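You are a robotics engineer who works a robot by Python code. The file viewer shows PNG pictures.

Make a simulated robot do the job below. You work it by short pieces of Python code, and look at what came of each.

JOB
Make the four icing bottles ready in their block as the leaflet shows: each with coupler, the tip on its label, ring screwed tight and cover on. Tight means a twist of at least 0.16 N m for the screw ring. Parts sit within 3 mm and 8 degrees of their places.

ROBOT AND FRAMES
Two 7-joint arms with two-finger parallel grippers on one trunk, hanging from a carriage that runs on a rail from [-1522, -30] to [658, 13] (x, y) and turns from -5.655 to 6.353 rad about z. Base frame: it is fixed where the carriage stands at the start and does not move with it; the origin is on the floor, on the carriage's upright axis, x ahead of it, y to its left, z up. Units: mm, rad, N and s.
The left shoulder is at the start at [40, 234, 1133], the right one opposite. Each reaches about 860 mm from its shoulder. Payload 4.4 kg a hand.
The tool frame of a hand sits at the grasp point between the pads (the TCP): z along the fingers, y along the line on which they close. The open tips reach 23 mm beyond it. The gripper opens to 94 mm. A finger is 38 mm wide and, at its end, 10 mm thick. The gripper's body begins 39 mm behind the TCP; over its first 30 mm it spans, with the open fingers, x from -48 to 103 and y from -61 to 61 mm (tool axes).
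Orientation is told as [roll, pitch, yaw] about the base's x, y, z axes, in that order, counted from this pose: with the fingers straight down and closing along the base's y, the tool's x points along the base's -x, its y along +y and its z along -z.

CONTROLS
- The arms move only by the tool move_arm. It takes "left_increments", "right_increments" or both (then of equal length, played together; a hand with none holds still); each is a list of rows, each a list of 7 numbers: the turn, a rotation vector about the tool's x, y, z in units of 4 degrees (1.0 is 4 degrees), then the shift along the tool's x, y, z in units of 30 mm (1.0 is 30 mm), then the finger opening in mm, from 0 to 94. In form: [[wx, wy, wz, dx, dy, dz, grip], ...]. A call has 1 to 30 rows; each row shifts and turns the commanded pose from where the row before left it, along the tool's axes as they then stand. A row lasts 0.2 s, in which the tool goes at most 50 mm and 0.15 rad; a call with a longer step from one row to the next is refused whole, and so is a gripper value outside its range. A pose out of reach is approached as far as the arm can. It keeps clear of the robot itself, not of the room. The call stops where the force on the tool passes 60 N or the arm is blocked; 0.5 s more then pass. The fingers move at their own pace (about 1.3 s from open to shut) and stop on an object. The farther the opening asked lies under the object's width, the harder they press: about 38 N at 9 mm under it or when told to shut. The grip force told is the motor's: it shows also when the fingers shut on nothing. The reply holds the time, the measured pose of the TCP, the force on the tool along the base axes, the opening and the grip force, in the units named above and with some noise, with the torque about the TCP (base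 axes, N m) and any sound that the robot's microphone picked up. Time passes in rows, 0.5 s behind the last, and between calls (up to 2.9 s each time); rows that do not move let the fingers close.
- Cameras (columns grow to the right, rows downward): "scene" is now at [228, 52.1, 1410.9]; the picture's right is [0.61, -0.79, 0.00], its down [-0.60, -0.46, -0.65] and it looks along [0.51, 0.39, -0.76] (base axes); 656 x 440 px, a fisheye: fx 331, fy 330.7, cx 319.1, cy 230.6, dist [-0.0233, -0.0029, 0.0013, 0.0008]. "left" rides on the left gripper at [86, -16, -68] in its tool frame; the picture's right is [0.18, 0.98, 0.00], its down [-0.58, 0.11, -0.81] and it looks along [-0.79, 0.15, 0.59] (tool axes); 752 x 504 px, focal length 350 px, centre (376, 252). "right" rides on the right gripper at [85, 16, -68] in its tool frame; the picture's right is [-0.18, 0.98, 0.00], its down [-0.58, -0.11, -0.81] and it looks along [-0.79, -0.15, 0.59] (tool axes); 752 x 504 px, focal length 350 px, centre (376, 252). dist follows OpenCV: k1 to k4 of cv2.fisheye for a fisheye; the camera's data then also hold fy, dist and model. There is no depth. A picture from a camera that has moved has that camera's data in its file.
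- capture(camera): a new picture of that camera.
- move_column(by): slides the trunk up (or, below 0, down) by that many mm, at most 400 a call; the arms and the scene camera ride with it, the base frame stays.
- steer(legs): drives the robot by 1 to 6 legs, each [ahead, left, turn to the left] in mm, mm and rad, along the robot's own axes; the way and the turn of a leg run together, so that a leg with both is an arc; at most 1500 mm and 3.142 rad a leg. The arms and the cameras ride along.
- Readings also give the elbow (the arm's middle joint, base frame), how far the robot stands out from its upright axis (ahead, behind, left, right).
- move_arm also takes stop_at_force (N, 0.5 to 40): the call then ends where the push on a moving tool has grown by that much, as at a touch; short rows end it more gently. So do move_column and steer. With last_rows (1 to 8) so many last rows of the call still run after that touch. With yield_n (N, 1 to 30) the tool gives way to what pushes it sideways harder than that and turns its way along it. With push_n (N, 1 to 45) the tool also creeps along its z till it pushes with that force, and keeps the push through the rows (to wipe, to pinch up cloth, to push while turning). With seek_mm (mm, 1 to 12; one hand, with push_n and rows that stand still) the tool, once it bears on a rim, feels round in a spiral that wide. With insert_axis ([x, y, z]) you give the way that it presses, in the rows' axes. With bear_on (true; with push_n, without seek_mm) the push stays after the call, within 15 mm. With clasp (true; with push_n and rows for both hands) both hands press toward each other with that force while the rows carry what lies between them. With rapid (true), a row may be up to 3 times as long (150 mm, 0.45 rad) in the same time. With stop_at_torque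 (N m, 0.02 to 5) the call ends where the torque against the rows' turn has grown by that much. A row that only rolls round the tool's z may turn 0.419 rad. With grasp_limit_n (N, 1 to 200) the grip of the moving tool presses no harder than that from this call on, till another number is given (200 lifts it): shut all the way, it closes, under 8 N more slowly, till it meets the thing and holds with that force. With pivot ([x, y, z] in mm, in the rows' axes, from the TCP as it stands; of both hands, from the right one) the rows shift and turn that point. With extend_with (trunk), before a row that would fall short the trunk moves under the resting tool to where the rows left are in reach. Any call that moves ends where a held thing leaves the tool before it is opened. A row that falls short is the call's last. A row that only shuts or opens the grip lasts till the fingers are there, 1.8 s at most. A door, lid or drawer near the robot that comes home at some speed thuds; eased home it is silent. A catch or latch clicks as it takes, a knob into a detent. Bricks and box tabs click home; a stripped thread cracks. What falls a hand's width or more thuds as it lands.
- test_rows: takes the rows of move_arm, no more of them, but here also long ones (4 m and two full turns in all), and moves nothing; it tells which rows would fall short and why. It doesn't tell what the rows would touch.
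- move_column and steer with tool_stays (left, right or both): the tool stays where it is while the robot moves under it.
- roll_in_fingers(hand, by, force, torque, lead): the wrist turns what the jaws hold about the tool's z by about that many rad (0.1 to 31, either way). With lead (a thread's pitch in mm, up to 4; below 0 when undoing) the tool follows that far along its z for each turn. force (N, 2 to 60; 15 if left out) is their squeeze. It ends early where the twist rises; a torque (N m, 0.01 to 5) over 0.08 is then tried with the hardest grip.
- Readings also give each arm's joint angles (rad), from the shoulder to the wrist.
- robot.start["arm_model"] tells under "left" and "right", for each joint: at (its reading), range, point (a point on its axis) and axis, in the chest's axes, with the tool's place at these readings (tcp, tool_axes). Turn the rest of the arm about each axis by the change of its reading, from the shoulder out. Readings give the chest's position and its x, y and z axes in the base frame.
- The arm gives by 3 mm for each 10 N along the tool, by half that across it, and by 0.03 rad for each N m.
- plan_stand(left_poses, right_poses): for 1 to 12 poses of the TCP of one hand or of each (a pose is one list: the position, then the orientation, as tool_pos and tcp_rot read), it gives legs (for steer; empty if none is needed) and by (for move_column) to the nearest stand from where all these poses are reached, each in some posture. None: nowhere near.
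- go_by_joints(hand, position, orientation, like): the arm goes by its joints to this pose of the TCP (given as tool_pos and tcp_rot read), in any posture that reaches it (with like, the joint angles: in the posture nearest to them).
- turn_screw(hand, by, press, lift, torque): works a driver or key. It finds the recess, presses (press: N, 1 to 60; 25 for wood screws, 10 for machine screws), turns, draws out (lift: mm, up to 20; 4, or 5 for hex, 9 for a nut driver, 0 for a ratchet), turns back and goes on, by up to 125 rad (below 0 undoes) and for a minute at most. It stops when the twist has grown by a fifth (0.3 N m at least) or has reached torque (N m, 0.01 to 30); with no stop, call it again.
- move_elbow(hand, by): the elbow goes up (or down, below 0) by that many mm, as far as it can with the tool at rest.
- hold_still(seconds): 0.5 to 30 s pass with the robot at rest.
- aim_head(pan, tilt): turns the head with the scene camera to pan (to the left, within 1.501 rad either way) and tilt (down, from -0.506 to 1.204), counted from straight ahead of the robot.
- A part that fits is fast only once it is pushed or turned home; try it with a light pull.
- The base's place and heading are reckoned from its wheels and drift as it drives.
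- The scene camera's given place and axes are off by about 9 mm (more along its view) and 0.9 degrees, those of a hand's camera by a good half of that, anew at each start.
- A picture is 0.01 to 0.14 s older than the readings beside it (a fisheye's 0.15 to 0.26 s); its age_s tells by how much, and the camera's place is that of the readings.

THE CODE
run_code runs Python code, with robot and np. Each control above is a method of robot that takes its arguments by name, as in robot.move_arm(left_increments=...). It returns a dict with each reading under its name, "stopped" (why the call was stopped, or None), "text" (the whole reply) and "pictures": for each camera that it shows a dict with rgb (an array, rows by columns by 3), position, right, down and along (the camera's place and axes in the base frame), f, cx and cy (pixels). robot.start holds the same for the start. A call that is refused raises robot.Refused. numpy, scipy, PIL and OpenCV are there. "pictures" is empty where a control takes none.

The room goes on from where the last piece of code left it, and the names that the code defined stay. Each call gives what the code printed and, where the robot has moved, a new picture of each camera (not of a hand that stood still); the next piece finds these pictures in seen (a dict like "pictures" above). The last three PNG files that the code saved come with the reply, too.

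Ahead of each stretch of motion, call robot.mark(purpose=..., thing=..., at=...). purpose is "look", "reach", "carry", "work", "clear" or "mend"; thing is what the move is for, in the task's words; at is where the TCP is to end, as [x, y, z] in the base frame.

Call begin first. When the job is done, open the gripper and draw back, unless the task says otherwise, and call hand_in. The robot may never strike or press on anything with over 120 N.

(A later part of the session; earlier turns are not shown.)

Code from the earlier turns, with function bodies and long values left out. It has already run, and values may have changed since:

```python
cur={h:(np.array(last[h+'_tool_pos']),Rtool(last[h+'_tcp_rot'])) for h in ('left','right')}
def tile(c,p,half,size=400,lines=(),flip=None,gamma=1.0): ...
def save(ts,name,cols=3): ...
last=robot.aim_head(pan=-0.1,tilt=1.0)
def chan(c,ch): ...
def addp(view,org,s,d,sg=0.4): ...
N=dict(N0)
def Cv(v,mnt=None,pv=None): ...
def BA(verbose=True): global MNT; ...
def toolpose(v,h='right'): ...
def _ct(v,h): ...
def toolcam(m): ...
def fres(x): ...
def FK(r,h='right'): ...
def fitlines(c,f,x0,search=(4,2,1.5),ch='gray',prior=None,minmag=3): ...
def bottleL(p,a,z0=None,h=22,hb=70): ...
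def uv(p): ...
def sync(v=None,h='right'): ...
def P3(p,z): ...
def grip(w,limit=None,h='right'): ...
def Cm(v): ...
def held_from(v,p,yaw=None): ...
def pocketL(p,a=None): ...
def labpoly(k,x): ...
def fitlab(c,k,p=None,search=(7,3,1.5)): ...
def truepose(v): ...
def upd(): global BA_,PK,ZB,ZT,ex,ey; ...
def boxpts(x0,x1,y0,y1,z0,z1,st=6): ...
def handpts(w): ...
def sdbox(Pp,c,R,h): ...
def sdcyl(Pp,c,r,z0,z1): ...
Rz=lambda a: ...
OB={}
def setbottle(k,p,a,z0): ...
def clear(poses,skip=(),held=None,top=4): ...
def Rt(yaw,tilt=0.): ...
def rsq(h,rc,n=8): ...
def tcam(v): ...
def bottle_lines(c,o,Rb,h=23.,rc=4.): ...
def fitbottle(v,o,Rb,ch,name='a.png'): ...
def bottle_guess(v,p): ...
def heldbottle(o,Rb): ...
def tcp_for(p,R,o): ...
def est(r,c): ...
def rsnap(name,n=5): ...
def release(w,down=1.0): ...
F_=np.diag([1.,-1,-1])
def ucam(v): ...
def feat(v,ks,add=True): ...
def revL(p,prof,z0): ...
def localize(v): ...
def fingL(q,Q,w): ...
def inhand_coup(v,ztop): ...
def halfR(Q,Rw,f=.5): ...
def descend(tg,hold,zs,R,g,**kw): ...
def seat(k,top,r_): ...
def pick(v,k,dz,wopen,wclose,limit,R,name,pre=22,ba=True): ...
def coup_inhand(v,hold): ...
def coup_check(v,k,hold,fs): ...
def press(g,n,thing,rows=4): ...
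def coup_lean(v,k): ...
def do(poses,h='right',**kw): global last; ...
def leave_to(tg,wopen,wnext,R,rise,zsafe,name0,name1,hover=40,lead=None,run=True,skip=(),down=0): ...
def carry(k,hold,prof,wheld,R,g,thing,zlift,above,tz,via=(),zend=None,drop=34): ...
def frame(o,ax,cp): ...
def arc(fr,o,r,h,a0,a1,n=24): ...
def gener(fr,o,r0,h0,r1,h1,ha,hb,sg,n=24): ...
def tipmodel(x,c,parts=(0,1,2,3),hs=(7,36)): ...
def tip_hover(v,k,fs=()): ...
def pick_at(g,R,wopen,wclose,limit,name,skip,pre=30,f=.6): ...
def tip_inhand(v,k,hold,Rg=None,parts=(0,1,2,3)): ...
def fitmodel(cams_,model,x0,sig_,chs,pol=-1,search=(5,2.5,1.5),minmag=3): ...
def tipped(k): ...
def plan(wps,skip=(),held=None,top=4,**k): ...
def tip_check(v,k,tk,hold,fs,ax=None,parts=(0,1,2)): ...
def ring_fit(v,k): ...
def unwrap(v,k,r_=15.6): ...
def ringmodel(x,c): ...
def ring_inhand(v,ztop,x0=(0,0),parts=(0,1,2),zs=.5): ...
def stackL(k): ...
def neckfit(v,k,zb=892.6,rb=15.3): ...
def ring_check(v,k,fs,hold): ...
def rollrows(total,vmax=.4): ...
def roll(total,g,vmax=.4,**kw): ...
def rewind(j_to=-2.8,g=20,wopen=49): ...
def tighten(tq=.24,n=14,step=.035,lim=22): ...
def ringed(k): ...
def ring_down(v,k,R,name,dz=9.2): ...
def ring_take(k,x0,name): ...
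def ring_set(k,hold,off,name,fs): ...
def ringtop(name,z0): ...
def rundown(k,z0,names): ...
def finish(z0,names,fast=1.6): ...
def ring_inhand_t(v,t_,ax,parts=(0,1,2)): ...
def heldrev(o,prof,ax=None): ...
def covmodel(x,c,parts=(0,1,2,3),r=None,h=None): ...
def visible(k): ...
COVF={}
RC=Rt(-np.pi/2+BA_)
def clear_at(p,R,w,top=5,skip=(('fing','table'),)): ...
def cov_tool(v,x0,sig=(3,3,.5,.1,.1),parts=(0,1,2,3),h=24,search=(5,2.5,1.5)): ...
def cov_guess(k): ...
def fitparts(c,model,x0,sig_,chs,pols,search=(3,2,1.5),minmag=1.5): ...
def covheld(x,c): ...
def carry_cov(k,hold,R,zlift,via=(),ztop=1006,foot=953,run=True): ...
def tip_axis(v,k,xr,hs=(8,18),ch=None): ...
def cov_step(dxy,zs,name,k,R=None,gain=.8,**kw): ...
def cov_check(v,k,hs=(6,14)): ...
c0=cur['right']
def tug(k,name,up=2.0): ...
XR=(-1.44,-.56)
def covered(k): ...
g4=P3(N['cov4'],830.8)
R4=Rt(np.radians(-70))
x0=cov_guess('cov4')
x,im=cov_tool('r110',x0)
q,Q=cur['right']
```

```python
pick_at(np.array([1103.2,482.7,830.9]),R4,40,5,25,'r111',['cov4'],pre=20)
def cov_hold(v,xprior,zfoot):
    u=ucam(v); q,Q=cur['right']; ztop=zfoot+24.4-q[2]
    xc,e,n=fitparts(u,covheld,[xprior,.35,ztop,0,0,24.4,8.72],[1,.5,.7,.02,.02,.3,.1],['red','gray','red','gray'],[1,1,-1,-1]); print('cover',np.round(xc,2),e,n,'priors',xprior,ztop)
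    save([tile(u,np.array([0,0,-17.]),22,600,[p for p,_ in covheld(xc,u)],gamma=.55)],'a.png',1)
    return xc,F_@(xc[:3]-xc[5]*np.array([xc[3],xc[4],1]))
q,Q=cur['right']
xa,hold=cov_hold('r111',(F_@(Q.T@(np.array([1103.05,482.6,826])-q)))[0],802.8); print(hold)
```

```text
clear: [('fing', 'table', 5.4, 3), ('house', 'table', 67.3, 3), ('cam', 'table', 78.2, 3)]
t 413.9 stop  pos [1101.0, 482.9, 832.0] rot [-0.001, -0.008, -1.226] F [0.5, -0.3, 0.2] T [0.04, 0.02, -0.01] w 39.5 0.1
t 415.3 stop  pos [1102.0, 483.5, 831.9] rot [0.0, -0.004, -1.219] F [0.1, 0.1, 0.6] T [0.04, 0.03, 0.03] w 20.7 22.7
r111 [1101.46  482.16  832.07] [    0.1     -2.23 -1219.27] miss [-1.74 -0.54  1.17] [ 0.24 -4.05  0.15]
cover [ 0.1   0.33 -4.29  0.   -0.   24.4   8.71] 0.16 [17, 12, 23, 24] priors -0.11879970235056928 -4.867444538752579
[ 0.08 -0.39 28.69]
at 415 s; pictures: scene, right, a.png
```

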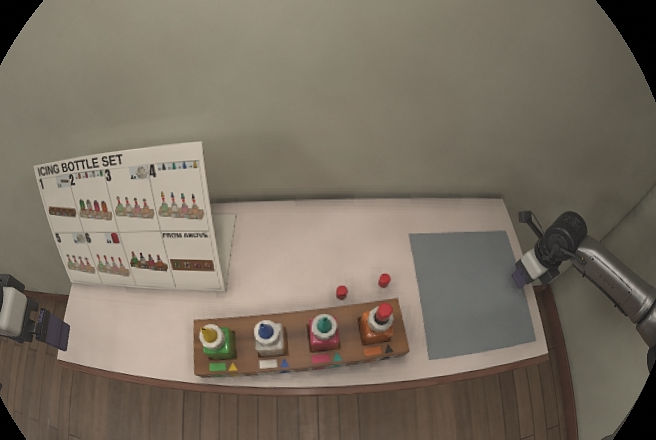

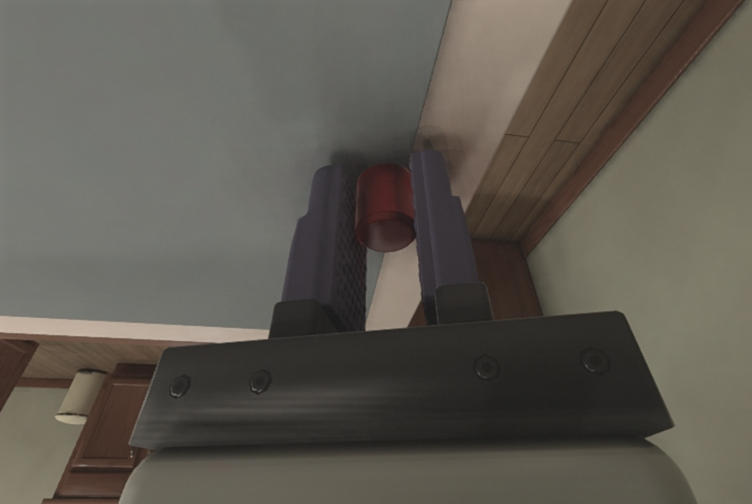

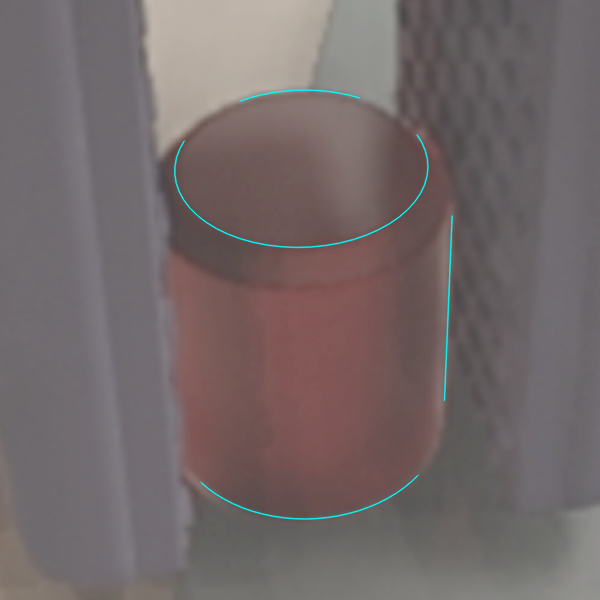

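```python
ps=carry_cov('p',hold,RC,905,via=[(800,425,1000)],ztop=1008,foot=954,run=False)
print([tuple(np.round(p).astype(int).tolist()) for p,_,_ in ps])
robot.mark(purpose='carry',thing='cover',at=[653.2,378.6,958.5]); do(ps)
rsnap('r112'); d=cov_check('r112','p',hs=(6,20))
```

```text
17 every row is in reach
clear: [('held', 'ptop3', 6.8, 16), ('fing', 'ptop3', 11.8, 16), ('held', 'ocov', 19.5, 12), ('held', 'ptop2', 20.0, 16), ('fing', 'ocov', 24.1, 11)]
wrist-shoulder 366..484
[(1101, 482, 842), (1100, 482, 863), (1095, 481, 891), (1071, 476, 913), (1033, 469, 926), (994, 462, 938), (956, 455, 950), (918, 447, 962), (880, 440, 974), (842, 433, 987), (804, 425, 997), (765, 414, 1002), (726, 402, 1004), (688, 389, 1006), (659, 380, 1007), (654, 379, 993), (654, 379, 983)]
t 419.2 stop  pos [653.1, 380.6, 984.1] rot [-0.002, -0.001, -1.452] F [0.0, 0.1, 0.3] T [0.0, 0.0, -0.05] w 20.7 22.2
r112 [652.57 379.49 983.13] [   -2.19     1.09 -1453.96] miss [-1.07  0.96  0.44] [0.83 2.3  0.56]
ring top [ -2.72  -0.56 -70.22] 0.11 [[24, 24]]
tip y, extra r [-1.14  0.16] 0.1 [24, 24]
tip minus cover [-2.8  -1.52] foot over ring top 41.5 foot z 954.4
cover [ 0.22  0.27 -4.28 -0.   -0.   24.5   8.72] 0.27 [10, 12, 24, 14]
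at 419 s; pictures: scene, right, a.png
```

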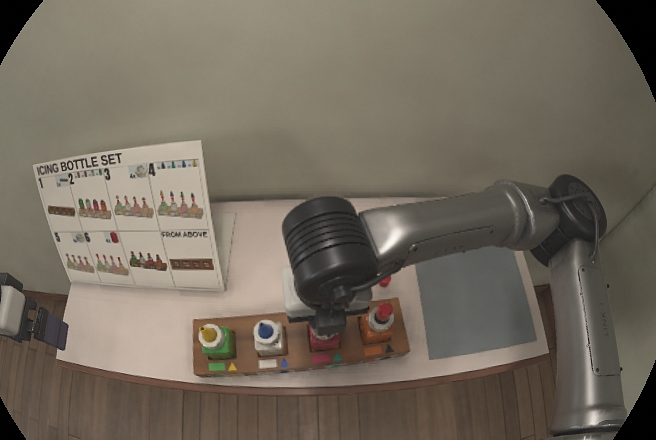

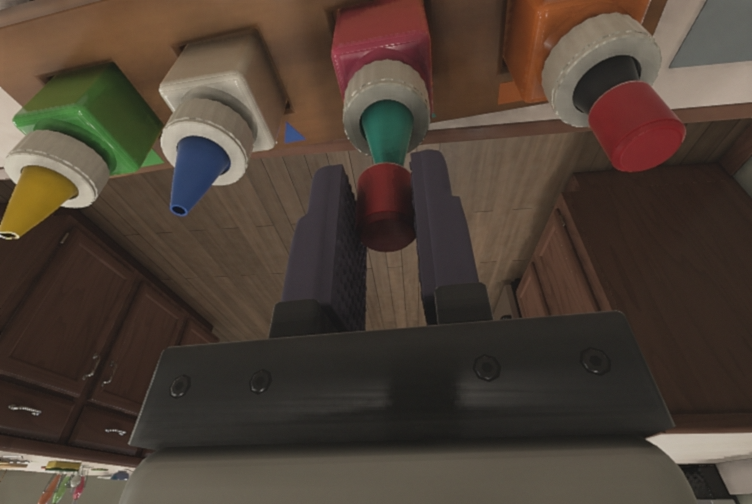

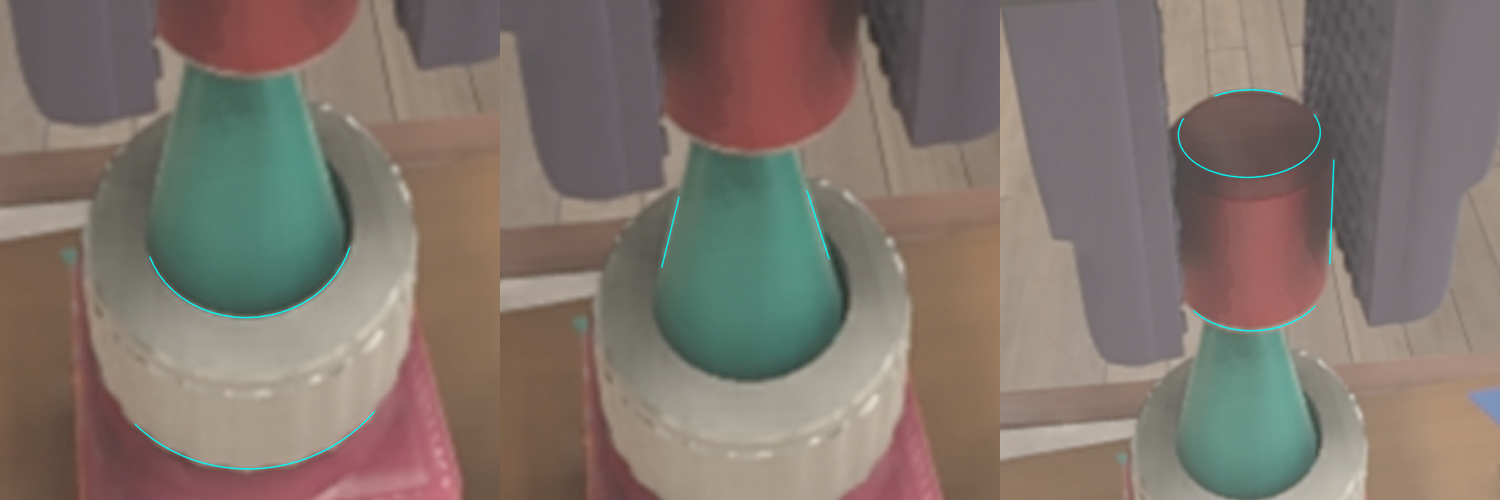

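```python
d=cov_step((-2.4,-.9),[952,946,940,937],'r113','p',R=halfR(cur['right'][1],RC,.6),stop_at_force=3)
```

```text
t 420.4 stop  pos [655.4, 377.9, 965.7] rot [-0.002, -0.001, -1.452] F [-0.4, -0.6, -0.8] T [-0.02, -0.01, -0.02] w 20.7 22.2
r113 [654.16 377.35 965.23] [   -1.48     1.08 -1456.73] miss [ 0.69 -0.33 -0.45] [ 0.57  0.67 -2.44]
ring top [ -0.03   1.24 -52.33] 0.11 [[24, 24]]
tip y, extra r [0.58 0.19] 0.1 [24, 24]
tip minus cover [-0.11  0.19] foot over ring top 23.6 foot z 936.5
cover [ 0.29  0.28 -4.22 -0.01  0.   24.5   8.74] 0.18 [12, 12, 24, 17]
at 420 s; pictures: scene, right, a.png
```

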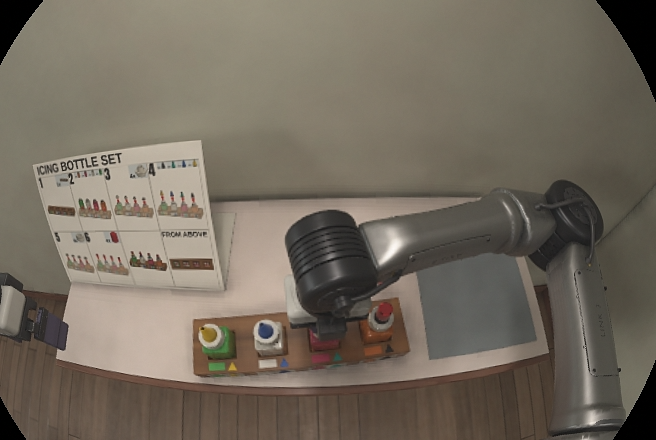

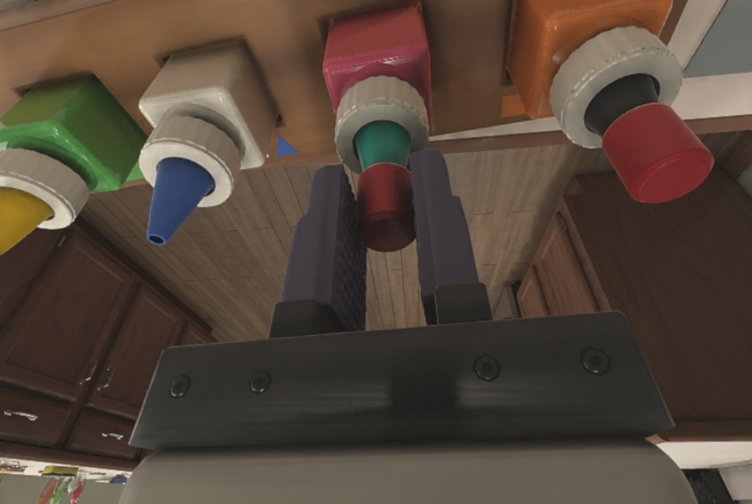

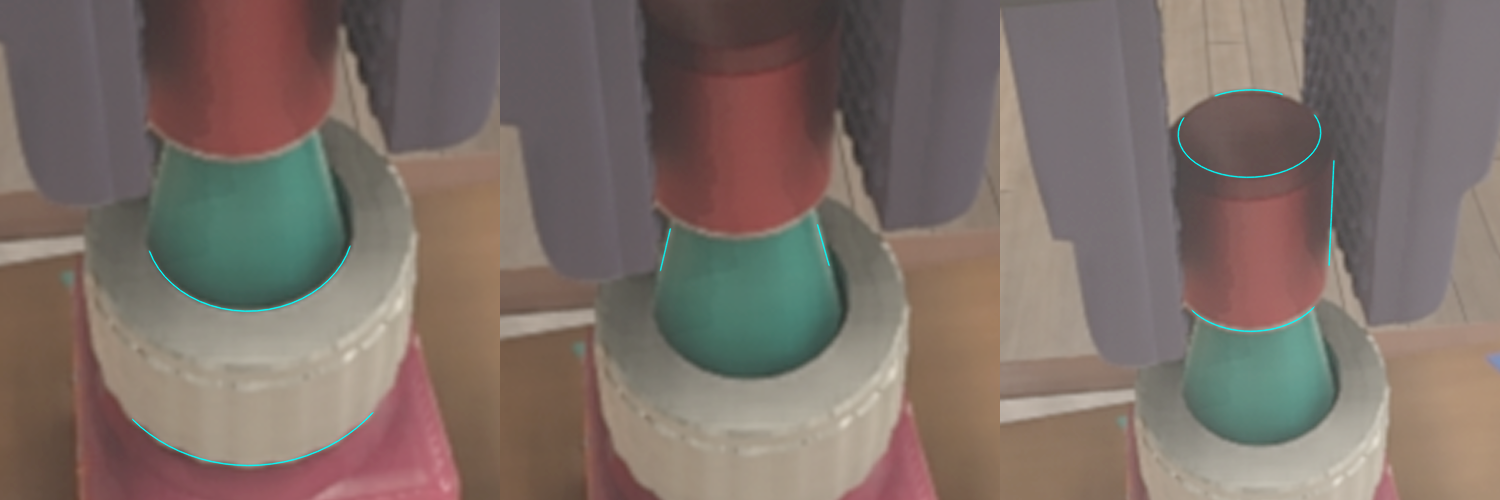

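```python
robot.mark(purpose='work',thing='cover',at=[654.,377.5,958.5])
d=cov_step((.2,.3),list(np.arange(934.5,922,-1.5)),'r114','p',gain=.7,stop_at_force=7)
```

```text
t 422.4 stop stopped in row 7 (right hand): the force on the tool changed by as much as  pos [654.1, 378.9, 959.3] rot [-0.002, -0.001, -1.452] F [0.3, 0.0, 1.4] T [0.06, 0.01, 0.0] w 20.7 22.6
NOTE ['heard: snap', "stopped in row 7 (right hand): the force on the tool changed by as much as was asked; the commanded pose now lies on the row's line, as far along as the tool got"]
r114 [653.65 377.8  959.09] [   -2.13     0.98 -1454.29] miss [-0.45 -1.1  -0.21] [ 1.95  0.37 -2.29]
ring top [ -1.05   0.94 -46.14] 0.2 [[24, 24]]
tip y, extra r [0.84 0.02] 0.3 [13, 7]
tip minus cover [-1.13  0.46] foot over ring top 17.5 foot z 930.4
cover [ 0.29  0.29 -4.2  -0.01  0.01 24.49  8.73] 0.2 [11, 12, 24, 17]
at 422 s; pictures: scene, right, a.png
```

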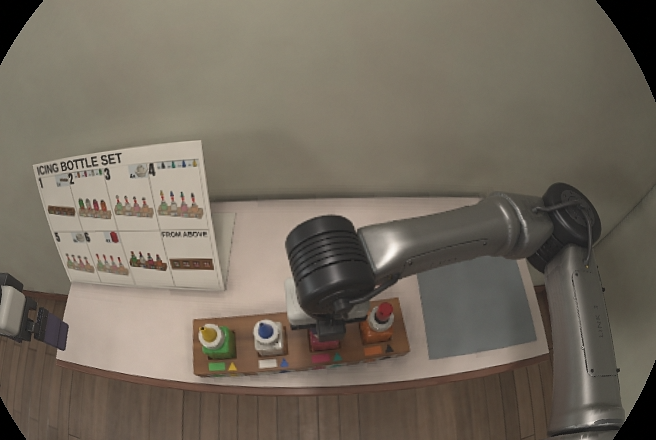

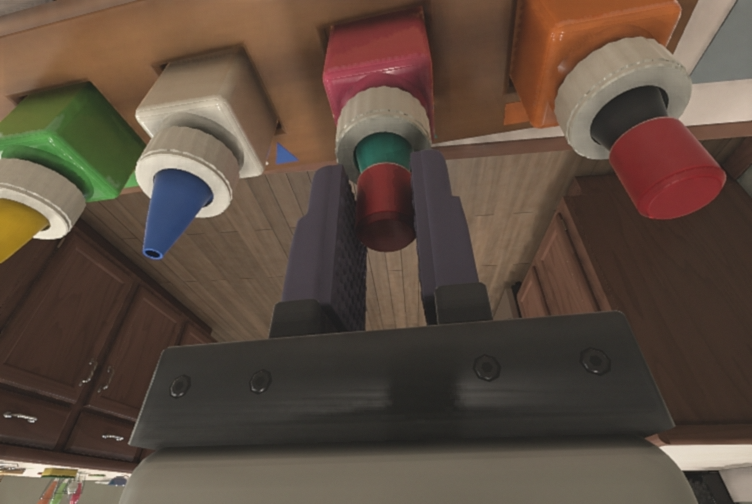

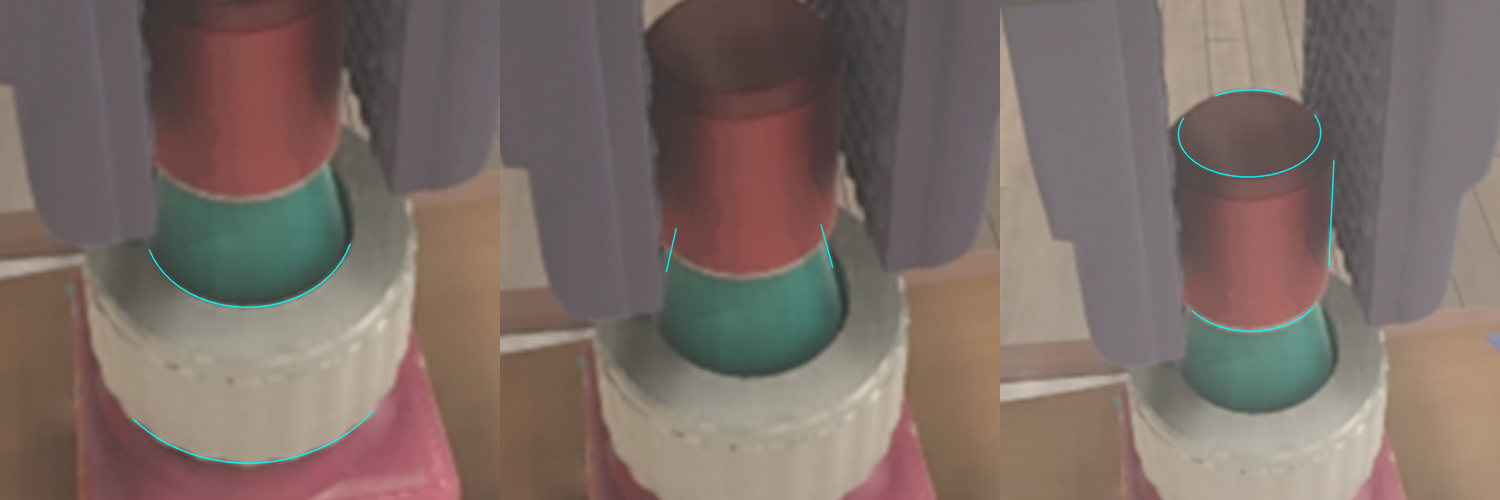

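```python
ZR=-46.14; XR=(-1.05,.94)
xr,im=tug('p','r115',up=1.6)
assert abs(xr[2]-ZR)<.6
covered('p')
g2=P3(N['cov2'],829.6)
ps=leave_to(g2,42,40,RC,45,1000,'cover','cover',hover=36,lead=[(np.array([745,470,985.]),RC,40)],down=1.4,run=False)
print([tuple(np.round(p).astype(int).tolist()) for p,_,_ in ps])
```

```text
t 422.9 stop  pos [654.5, 377.6, 959.1] rot [-0.002, -0.001, -1.452] F [0.1, 0.6, -1.2] T [0.03, 0.01, 0.02] w 20.7 22.4
r115 [653.76 376.65 959.38] [   -1.71     2.93 -1455.24] miss [ 0.11 -1.14 -1.52] [ 1.98 -0.19 -0.94]
ring top [ -0.17   0.69 -45.06] 0.15 [[24, 24]]
Traceback (most recent call last):
  File "code159", line 3, in <module>
    assert abs(xr[2]-ZR)<.6
           ^^^^^^^^^^^^^^^^
AssertionError
at 423 s; pictures: scene
```

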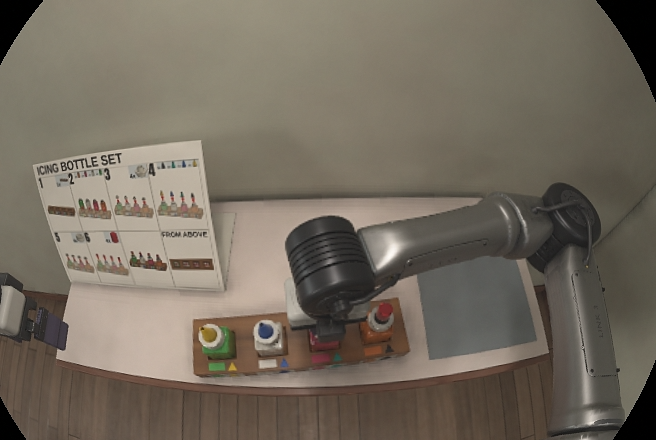

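```python
for v in ('r114','r115'): ring_inhand(v,ZR,XR,parts=(0,2),zs=.02)
covered('p')
g2=P3(N['cov2'],829.6)
ps=leave_to(g2,42,40,RC,45,1000,'cover','cover',hover=36,lead=[(np.array([745,470,985.]),RC,40)],down=1.4,run=False)
print([tuple(np.round(p).astype(int).tolist()) for p,_,_ in ps])
```

```text
ring top [ -1.04   0.94 -46.14] 0.19 [[24, 24]]
ring top [ -0.83   0.81 -46.14] 0.21 [[24, 24]]
10 every row is in reach
clear: [('fing', 'pcov', 10.2, 0), ('fing', 'ptop2', 14.1, 0), ('fing', 'ptop3', 14.3, 0), ('fing', 'cov2', 20.6, 9), ('fing', 'ocov', 21.5, 3)]
wrist-shoulder 386..453
[(654, 378, 974), (655, 379, 997), (675, 400, 1001), (702, 427, 995), (728, 453, 988), (749, 473, 969), (764, 486, 938), (775, 495, 903), (776, 496, 878), (776, 496, 866)]
at 423 s; pictures: scene
```

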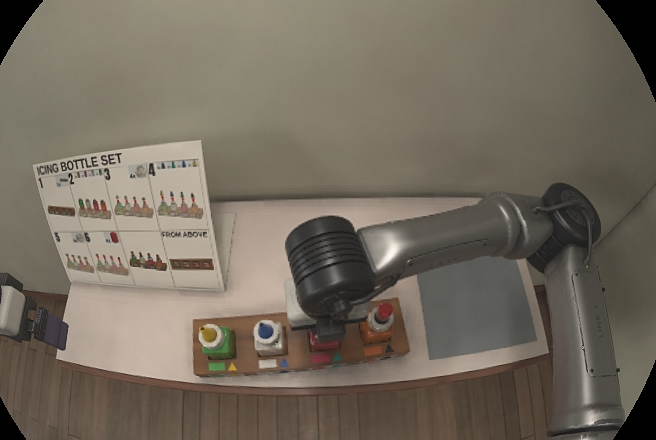

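```python
leave_to(g2,42,40,RC,45,1000,'cover','cover',hover=36,lead=[(np.array([745,470,985.]),RC,40)],down=1.2)
rsnap('r116')
COVF['cov2'][3:5]=0; x0=cov_guess('cov2'); print(x0)
x,im=cov_tool('r116',x0,sig=(3,3,.7,.02,.02))
q,Q=cur['right']; print(q+Q@(F_@x[:3]),N['cov2'],last['right_joint angles'])
x1,im1=cov_tool('r116',cov_guess('cov1'),sig=(3,3,.7,.02,.02)); print(q+Q@(F_@x1[:3]),N['cov1'])
save([im,im1],'a.png',2)
```

```text
10 every row is in reach
clear: [('fing', 'pcov', 10.2, 0), ('fing', 'ptop2', 14.1, 0), ('fing', 'ptop3', 14.3, 0), ('fing', 'cov2', 20.6, 9), ('fing', 'ocov', 21.5, 3)]
wrist-shoulder 386..453
t 423.8 stop  pos [654.5, 378.5, 958.7] rot [-0.002, -0.001, -1.452] F [-0.4, 0.1, -0.9] T [-0.04, -0.01, 0.0] w 41.9 0.0
t 426.3 stop  pos [778.0, 495.2, 864.8] rot [0.005, 0.001, -1.455] F [0.9, -0.5, -1.3] T [0.02, 0.0, 0.02] w 39.9 0.0
r116 [777.26 495.02 864.65] [    5.38     1.02 -1454.79] miss [ 1.69 -0.73 -0.95] [ 1.64 -5.23 -0.28]
[  0.88   1.81 -40.34   0.    -0.01]
cover top (upright tool frame) [  1.13   1.51 -39.95] [ 1.8 -0.3] 0.28 [[24, 24, 24, 24]]
[775.84 496.03 824.69] [775.57 495.75 824.3 ] [1.335, 0.7, -1.555, 1.93, -1.791, 1.513, 1.189]
cover top (upright tool frame) [-13.5   90.16 -40.52] [ 0.3 -0.4] 0.19 [[24, 24, 24, 24]]
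[689.48 471.24 823.62] [689.24 472.7  824.  ]
at 426 s; pictures: scene, right, a.png
```

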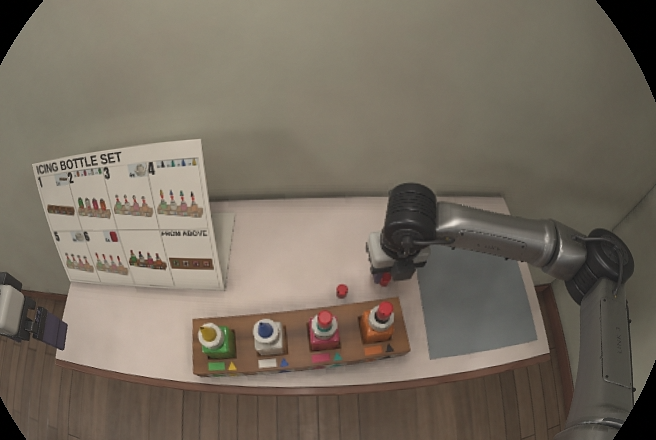

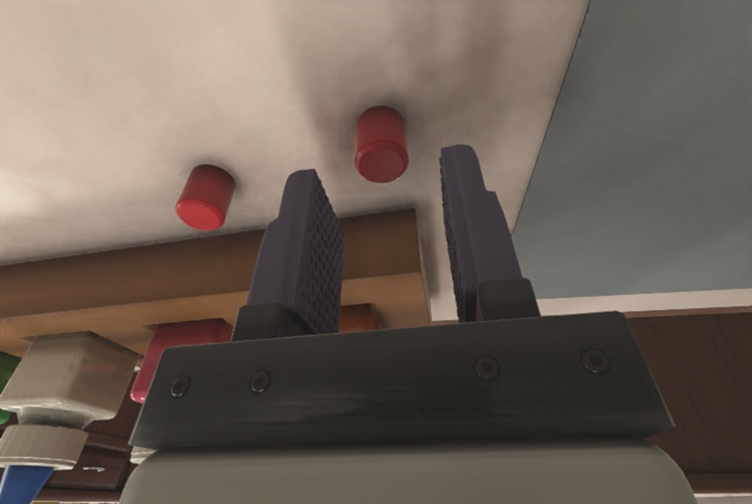

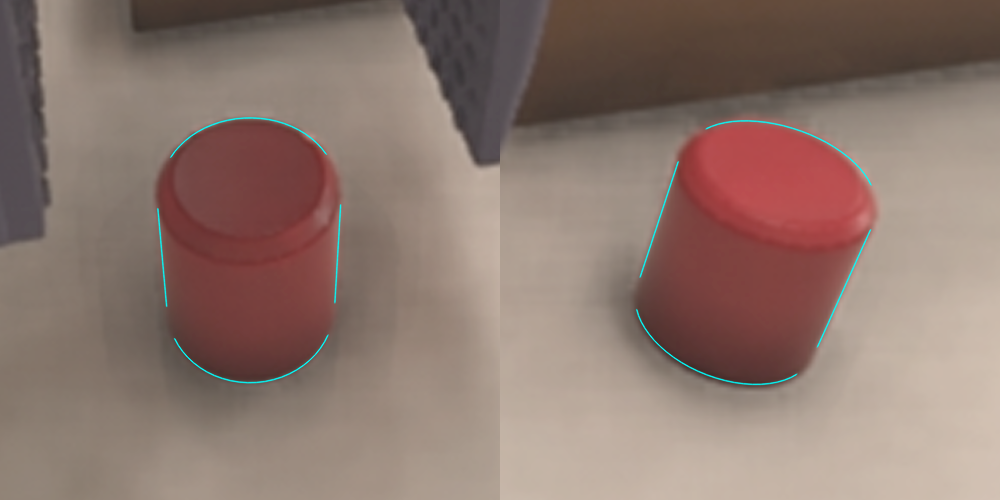

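```python
pick_at(np.array([776.2,495.7,829.5]),RC,40,5,25,'r117',['cov2'],pre=20)
q,Q=cur['right']
xa,hold=cov_hold('r117',(F_@(Q.T@(np.array([775.7,495.8,826])-q)))[0],801.2); print(hold)
ps=carry_cov('w',hold,RC,930,via=[(640,430,1003)],ztop=1008,foot=954,run=False)
print([tuple(np.round(p).astype(int).tolist()) for p,_,_ in ps])
```

```text
clear: [('fing', 'table', 4.0, 3), ('box', 'obody', 16.9, 3), ('box', 'oring', 26.3, 0)]
t 427.4 stop  pos [774.9, 496.4, 829.9] rot [0.005, 0.001, -1.455] F [0.7, 0.2, -0.5] T [0.0, 0.0, 0.0] w 39.9 0.0
t 428.9 stop  pos [774.8, 496.5, 829.9] rot [0.005, 0.001, -1.455] F [0.2, 0.4, 0.5] T [0.0, -0.01, 0.01] w 21.0 22.4
r117 [774.81 495.57 830.5 ] [    6.56     1.58 -1454.18] miss [-1.39 -0.13  1.  ] [ 1.68 -4.24  0.43]
cover [-0.1   0.38 -4.76  0.   -0.01 24.34  8.69] 0.19 [21, 12, 20, 24] priors 0.11870051482891114 -4.895465834063543
[-0.15 -0.55 29.1 ]
13 every row is in reach
clear: [('held', 'wtop3', 6.8, 12), ('fing', 'wtop3', 12.2, 12), ('box', 'obody', 16.8, 0), ('held', 'wtop2', 20.0, 12), ('box', 'oring', 24.8, 1)]
wrist-shoulder 433..460
[(774, 495, 840), (774, 495, 859), (773, 494, 888), (765, 491, 922), (743, 480, 945), (713, 465, 963), (682, 450, 980), (651, 434, 995), (621, 414, 1004), (591, 390, 1006), (569, 373, 1007), (565, 370, 993), (565, 370, 983)]
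at 429 s; pictures: scene, right, a.png
```

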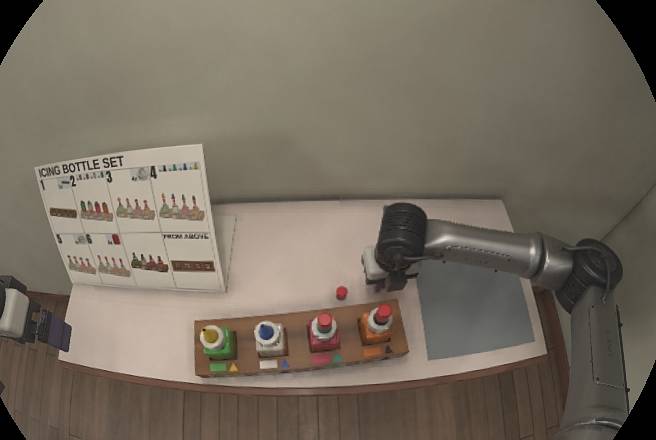

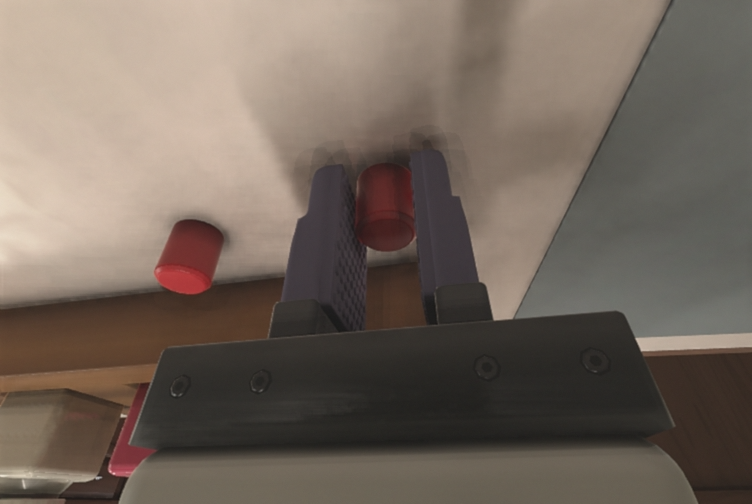

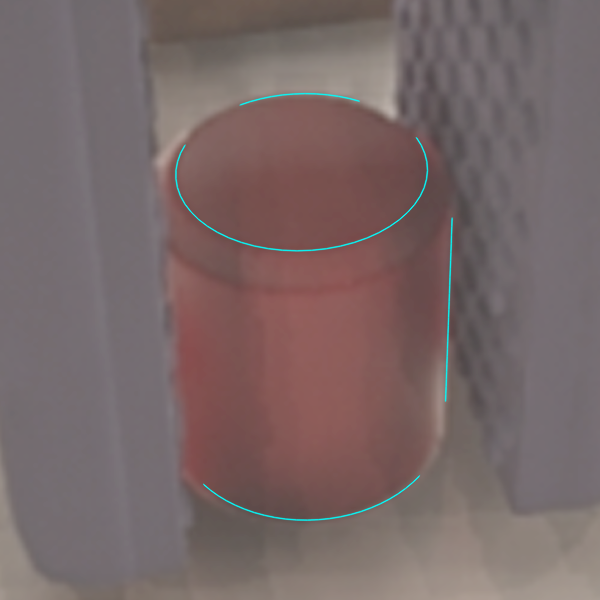

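```python
robot.mark(purpose='carry',thing='cover',at=[564.9,369.4,959]); do(ps)
rsnap('r118'); d=cov_check('r118','w',hs=(6,20))
```

```text
t 432.0 stop  pos [565.9, 372.0, 985.2] rot [-0.005, -0.005, -1.457] F [0.4, 0.3, -0.1] T [0.01, 0.02, -0.01] w 21.0 22.8
r118 [565.54 371.88 985.24] [   -4.97    -2.52 -1455.98] miss [0.15 2.25 2.14] [-3.08  4.65 -1.47]
ring top [ -2.03  -0.07 -72.45] 0.42 [[15, 14]]
tip y, extra r [-0.23  0.04] 0.32 [0, 13]
tip minus cover [-1.88 -0.78] foot over ring top 43.3 foot z 956.1
cover [ 0.04  0.26 -4.68 -0.01 -0.01 24.53  8.71] 0.18 [11, 12, 24, 16]
at 432 s; pictures: scene, right, a.png
```

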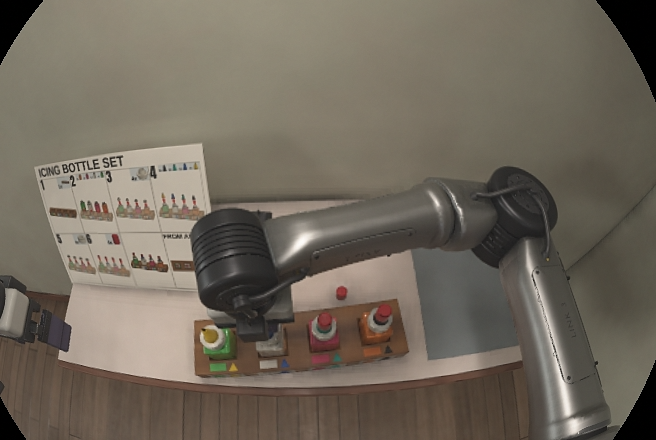

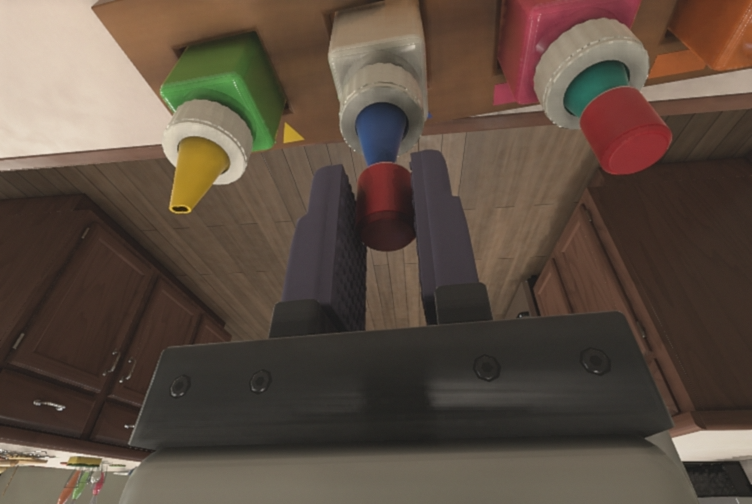

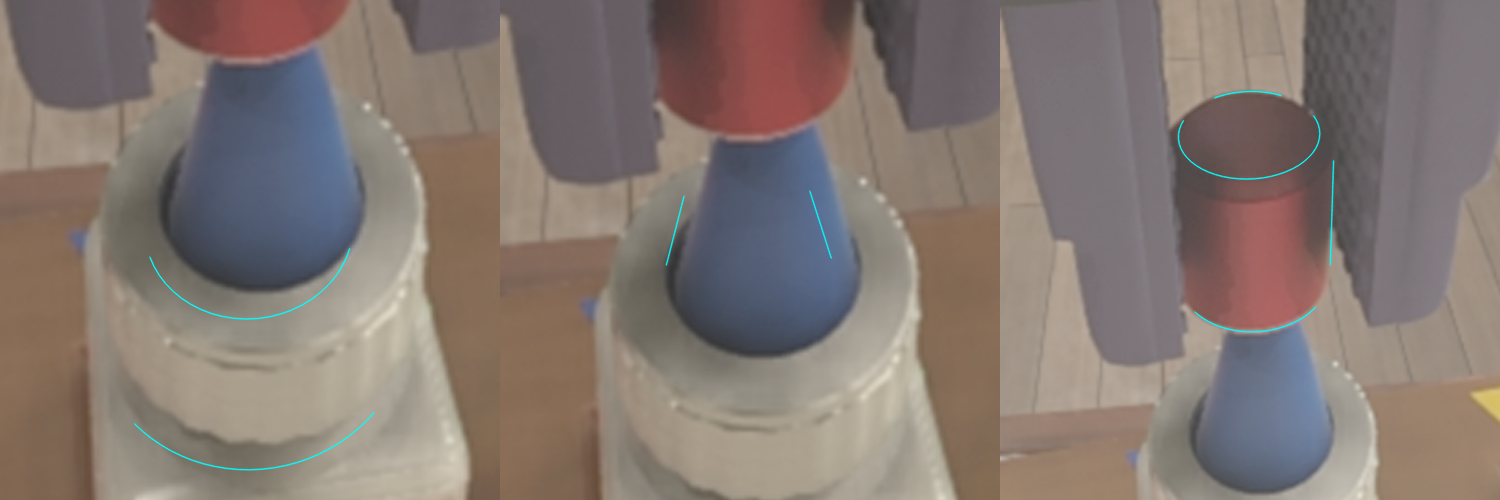

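```python
def ringfit(v,k,dx=(0,0)):
    u=ucam(v); q,Q=cur['right']; x0=F_@(Q.T@(P3(N[k+'C'],912.8)-q)); best=None
    def md(x,c):
        o=x[:3]; fr=frame(o,np.array([0,0,1.]),c['position']); return [arc(fr,o,12.3,0,-70,70),arc(fr,o,19.8,-18,-50,50)]
    for ax_ in(-4,-2,0,2):
        for ay in(-2,0,2):
            try: x,e,n=fitparts(u,md,x0+[ax_,ay,0],[5,5,.3],['gray','gray'],[1,-1],search=(4,2,1.5))
            except Exception: continue
            sc=e+.02*(48-sum(n))
            if best is None or sc<best[0]: best=(sc,x,e,n)
    print(k,'ring',np.round(best[1],2),'minus expected',np.round(best[1]-x0,2),best[2:]); return best[1],tile(u,best[1],30,500,[p for p,_ in md(best[1],u)],gamma=.7)
ts=[]
for k in 'gwp': x,im=ringfit('r118',k); ts.append(im); globals()['xr_'+k]=x
xt,im=tip_axis('r118','w',xr_w,hs=(6,20)); save(ts+[im],'a.png',4)
```

```text
g ring [ -4.38  91.91 -72.79] minus expected [-2.15  0.67  0.11] (0.12, [24, 24])
w ring [ -4.8    2.01 -72.43] minus expected [-2.61  1.41  0.02] (0.1, [24, 20])
p ring [ -4.84 -88.33 -71.9 ] minus expected [-1.62 -0.08  0.12] (0.14, [24, 24])
tip y, extra r [ 2.92 -0.1 ] 0.08 [24, 24]
at 432 s; pictures: a.png
```

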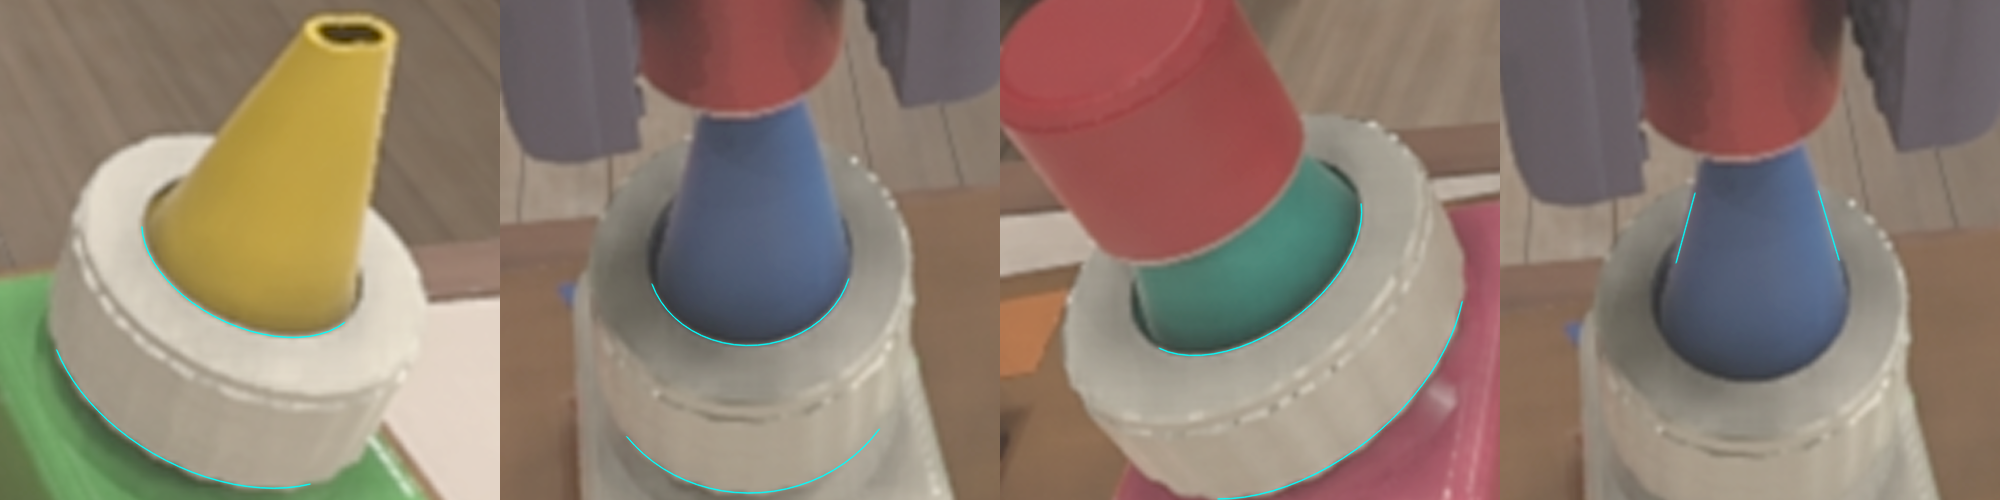

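```python
def cov_check(v,k,hs=(6,14)):
    q,Q=cur['right']; xr,im0=ringfit(v,k); xt,im=tip_axis(v,k,xr,hs=hs)
    h=F_@hold; d=np.array([xr[0]-h[0],xt[0]-h[1]]); print('tip minus cover',d,'foot over ring top %.1f'%(h[2]-xr[2]),'foot z %.1f'%(q+Q@hold)[2])
    u=ucam(v); xc,e,n=fitparts(u,covheld,xa,[.3,1,2,.03,.03,.3,.1],['red','gray','red','gray'],[1,1,-1,-1]); print('cover',np.round(xc,2),e,n)
    save([im0,im,tile(u,np.array([0,0,-25.]),34,500,[p for p,_ in covheld(xc,u)],gamma=.55)],'a.png',3); globals()['XRL']=xr; return d
d=cov_step((-3.3,2.3),[953,947,941,937.5],'r119','w',R=halfR(cur['right'][1],RC,.6),gain=1,stop_at_force=3)
```

```text
t 433.4 stop  pos [565.2, 368.5, 965.2] rot [-0.005, -0.005, -1.457] F [0.5, 0.4, 0.0] T [0.01, 0.03, 0.02] w 21.0 22.4
r119 [564.65 367.43 965.39] [   -4.19    -3.79 -1455.5 ] miss [ 1.1  -0.86 -1.21] [-3.02  1.86 -0.41]
w ring [ -0.32   0.73 -52.54] minus expected [-2.47  1.39  0.04] (0.11, [24, 21])
tip y, extra r [ 1.51 -0.01] 0.11 [24, 22]
tip minus cover [-0.17  0.96] foot over ring top 23.4 foot z 936.3
cover [ 0.07  0.27 -4.58 -0.01  0.   24.51  8.71] 0.16 [13, 12, 24, 14]
at 433 s; pictures: scene, right, a.png
```

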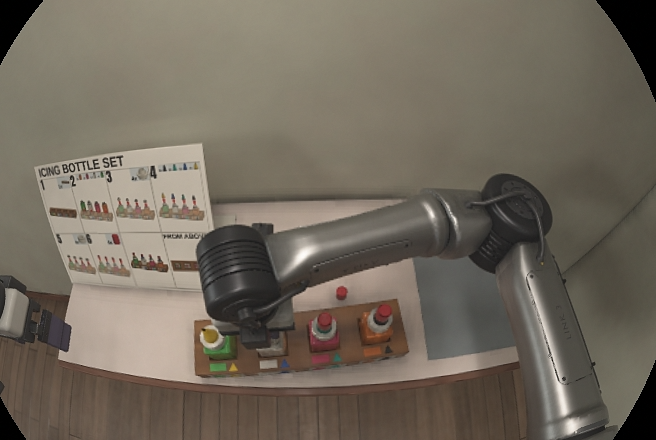

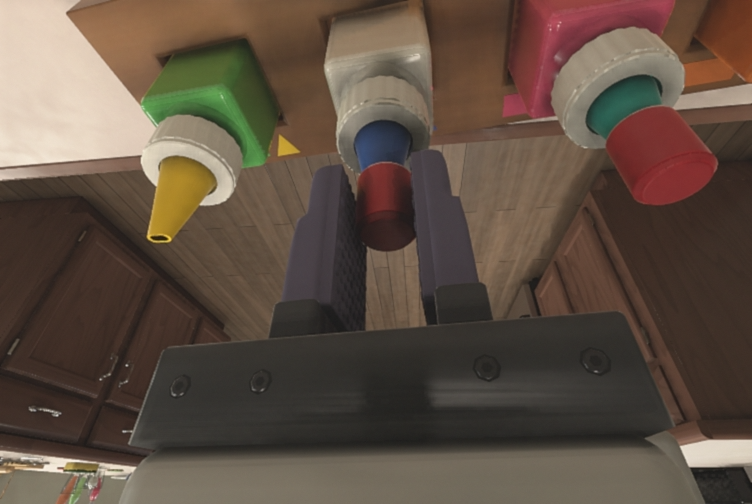

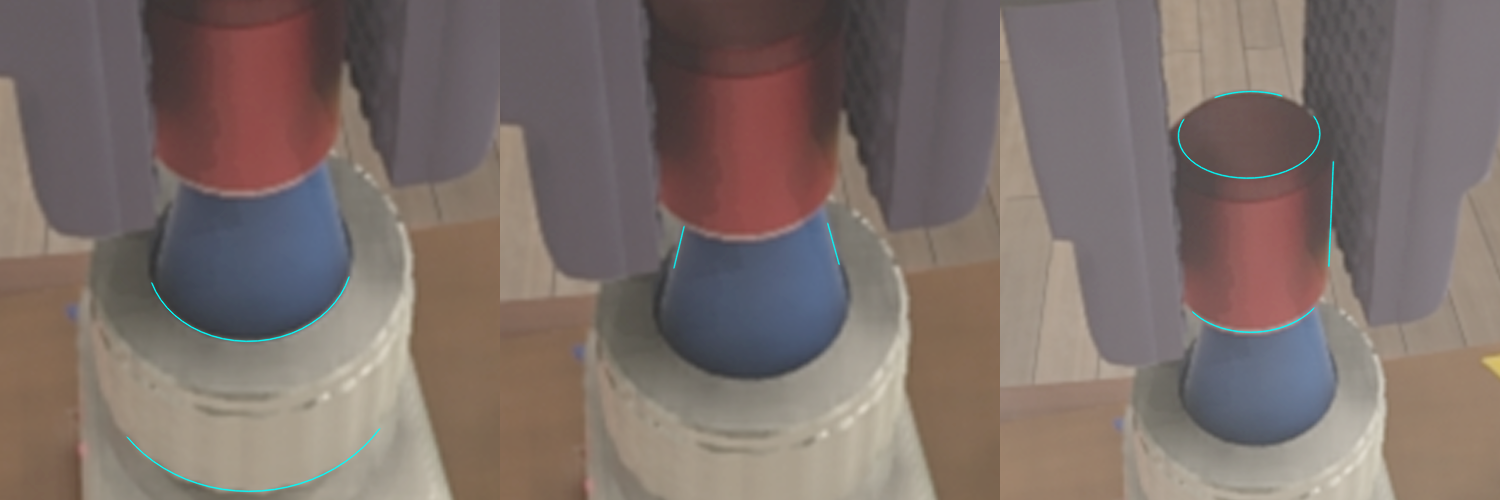

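```python
robot.mark(purpose='work',thing='cover',at=[564.3,367.5,959.3])
d=cov_step((.1,.8),list(np.arange(934.5,922,-1.5)),'r120','w',gain=.7,stop_at_force=7)
```

```text
t 435.3 stop stopped in row 7 (right hand): the force on the tool changed by as much as  pos [564.1, 369.5, 958.5] rot [-0.005, -0.005, -1.457] F [0.0, -0.1, 1.2] T [-0.01, -0.04, 0.01] w 21.0 22.5
NOTE ['heard: snap', "stopped in row 7 (right hand): the force on the tool changed by as much as was asked; the commanded pose now lies on the row's line, as far along as the tool got"]
r120 [564.17 367.7  958.96] [   -6.41    -4.37 -1454.36] miss [ 0.07 -1.8   0.46] [0.47 1.47 2.63]
w ring [ -0.86   0.61 -46.11] minus expected [-2.67  1.78  0.04] (0.1, [24, 22])
tip y, extra r [ 0.92 -0.1 ] 0.19 [14, 9]
tip minus cover [-0.71  0.37] foot over ring top 17.0 foot z 929.9
cover [ 0.12  0.31 -4.61 -0.01  0.01 24.52  8.73] 0.13 [13, 12, 24, 12]
at 435 s; pictures: scene, right, a.png
```

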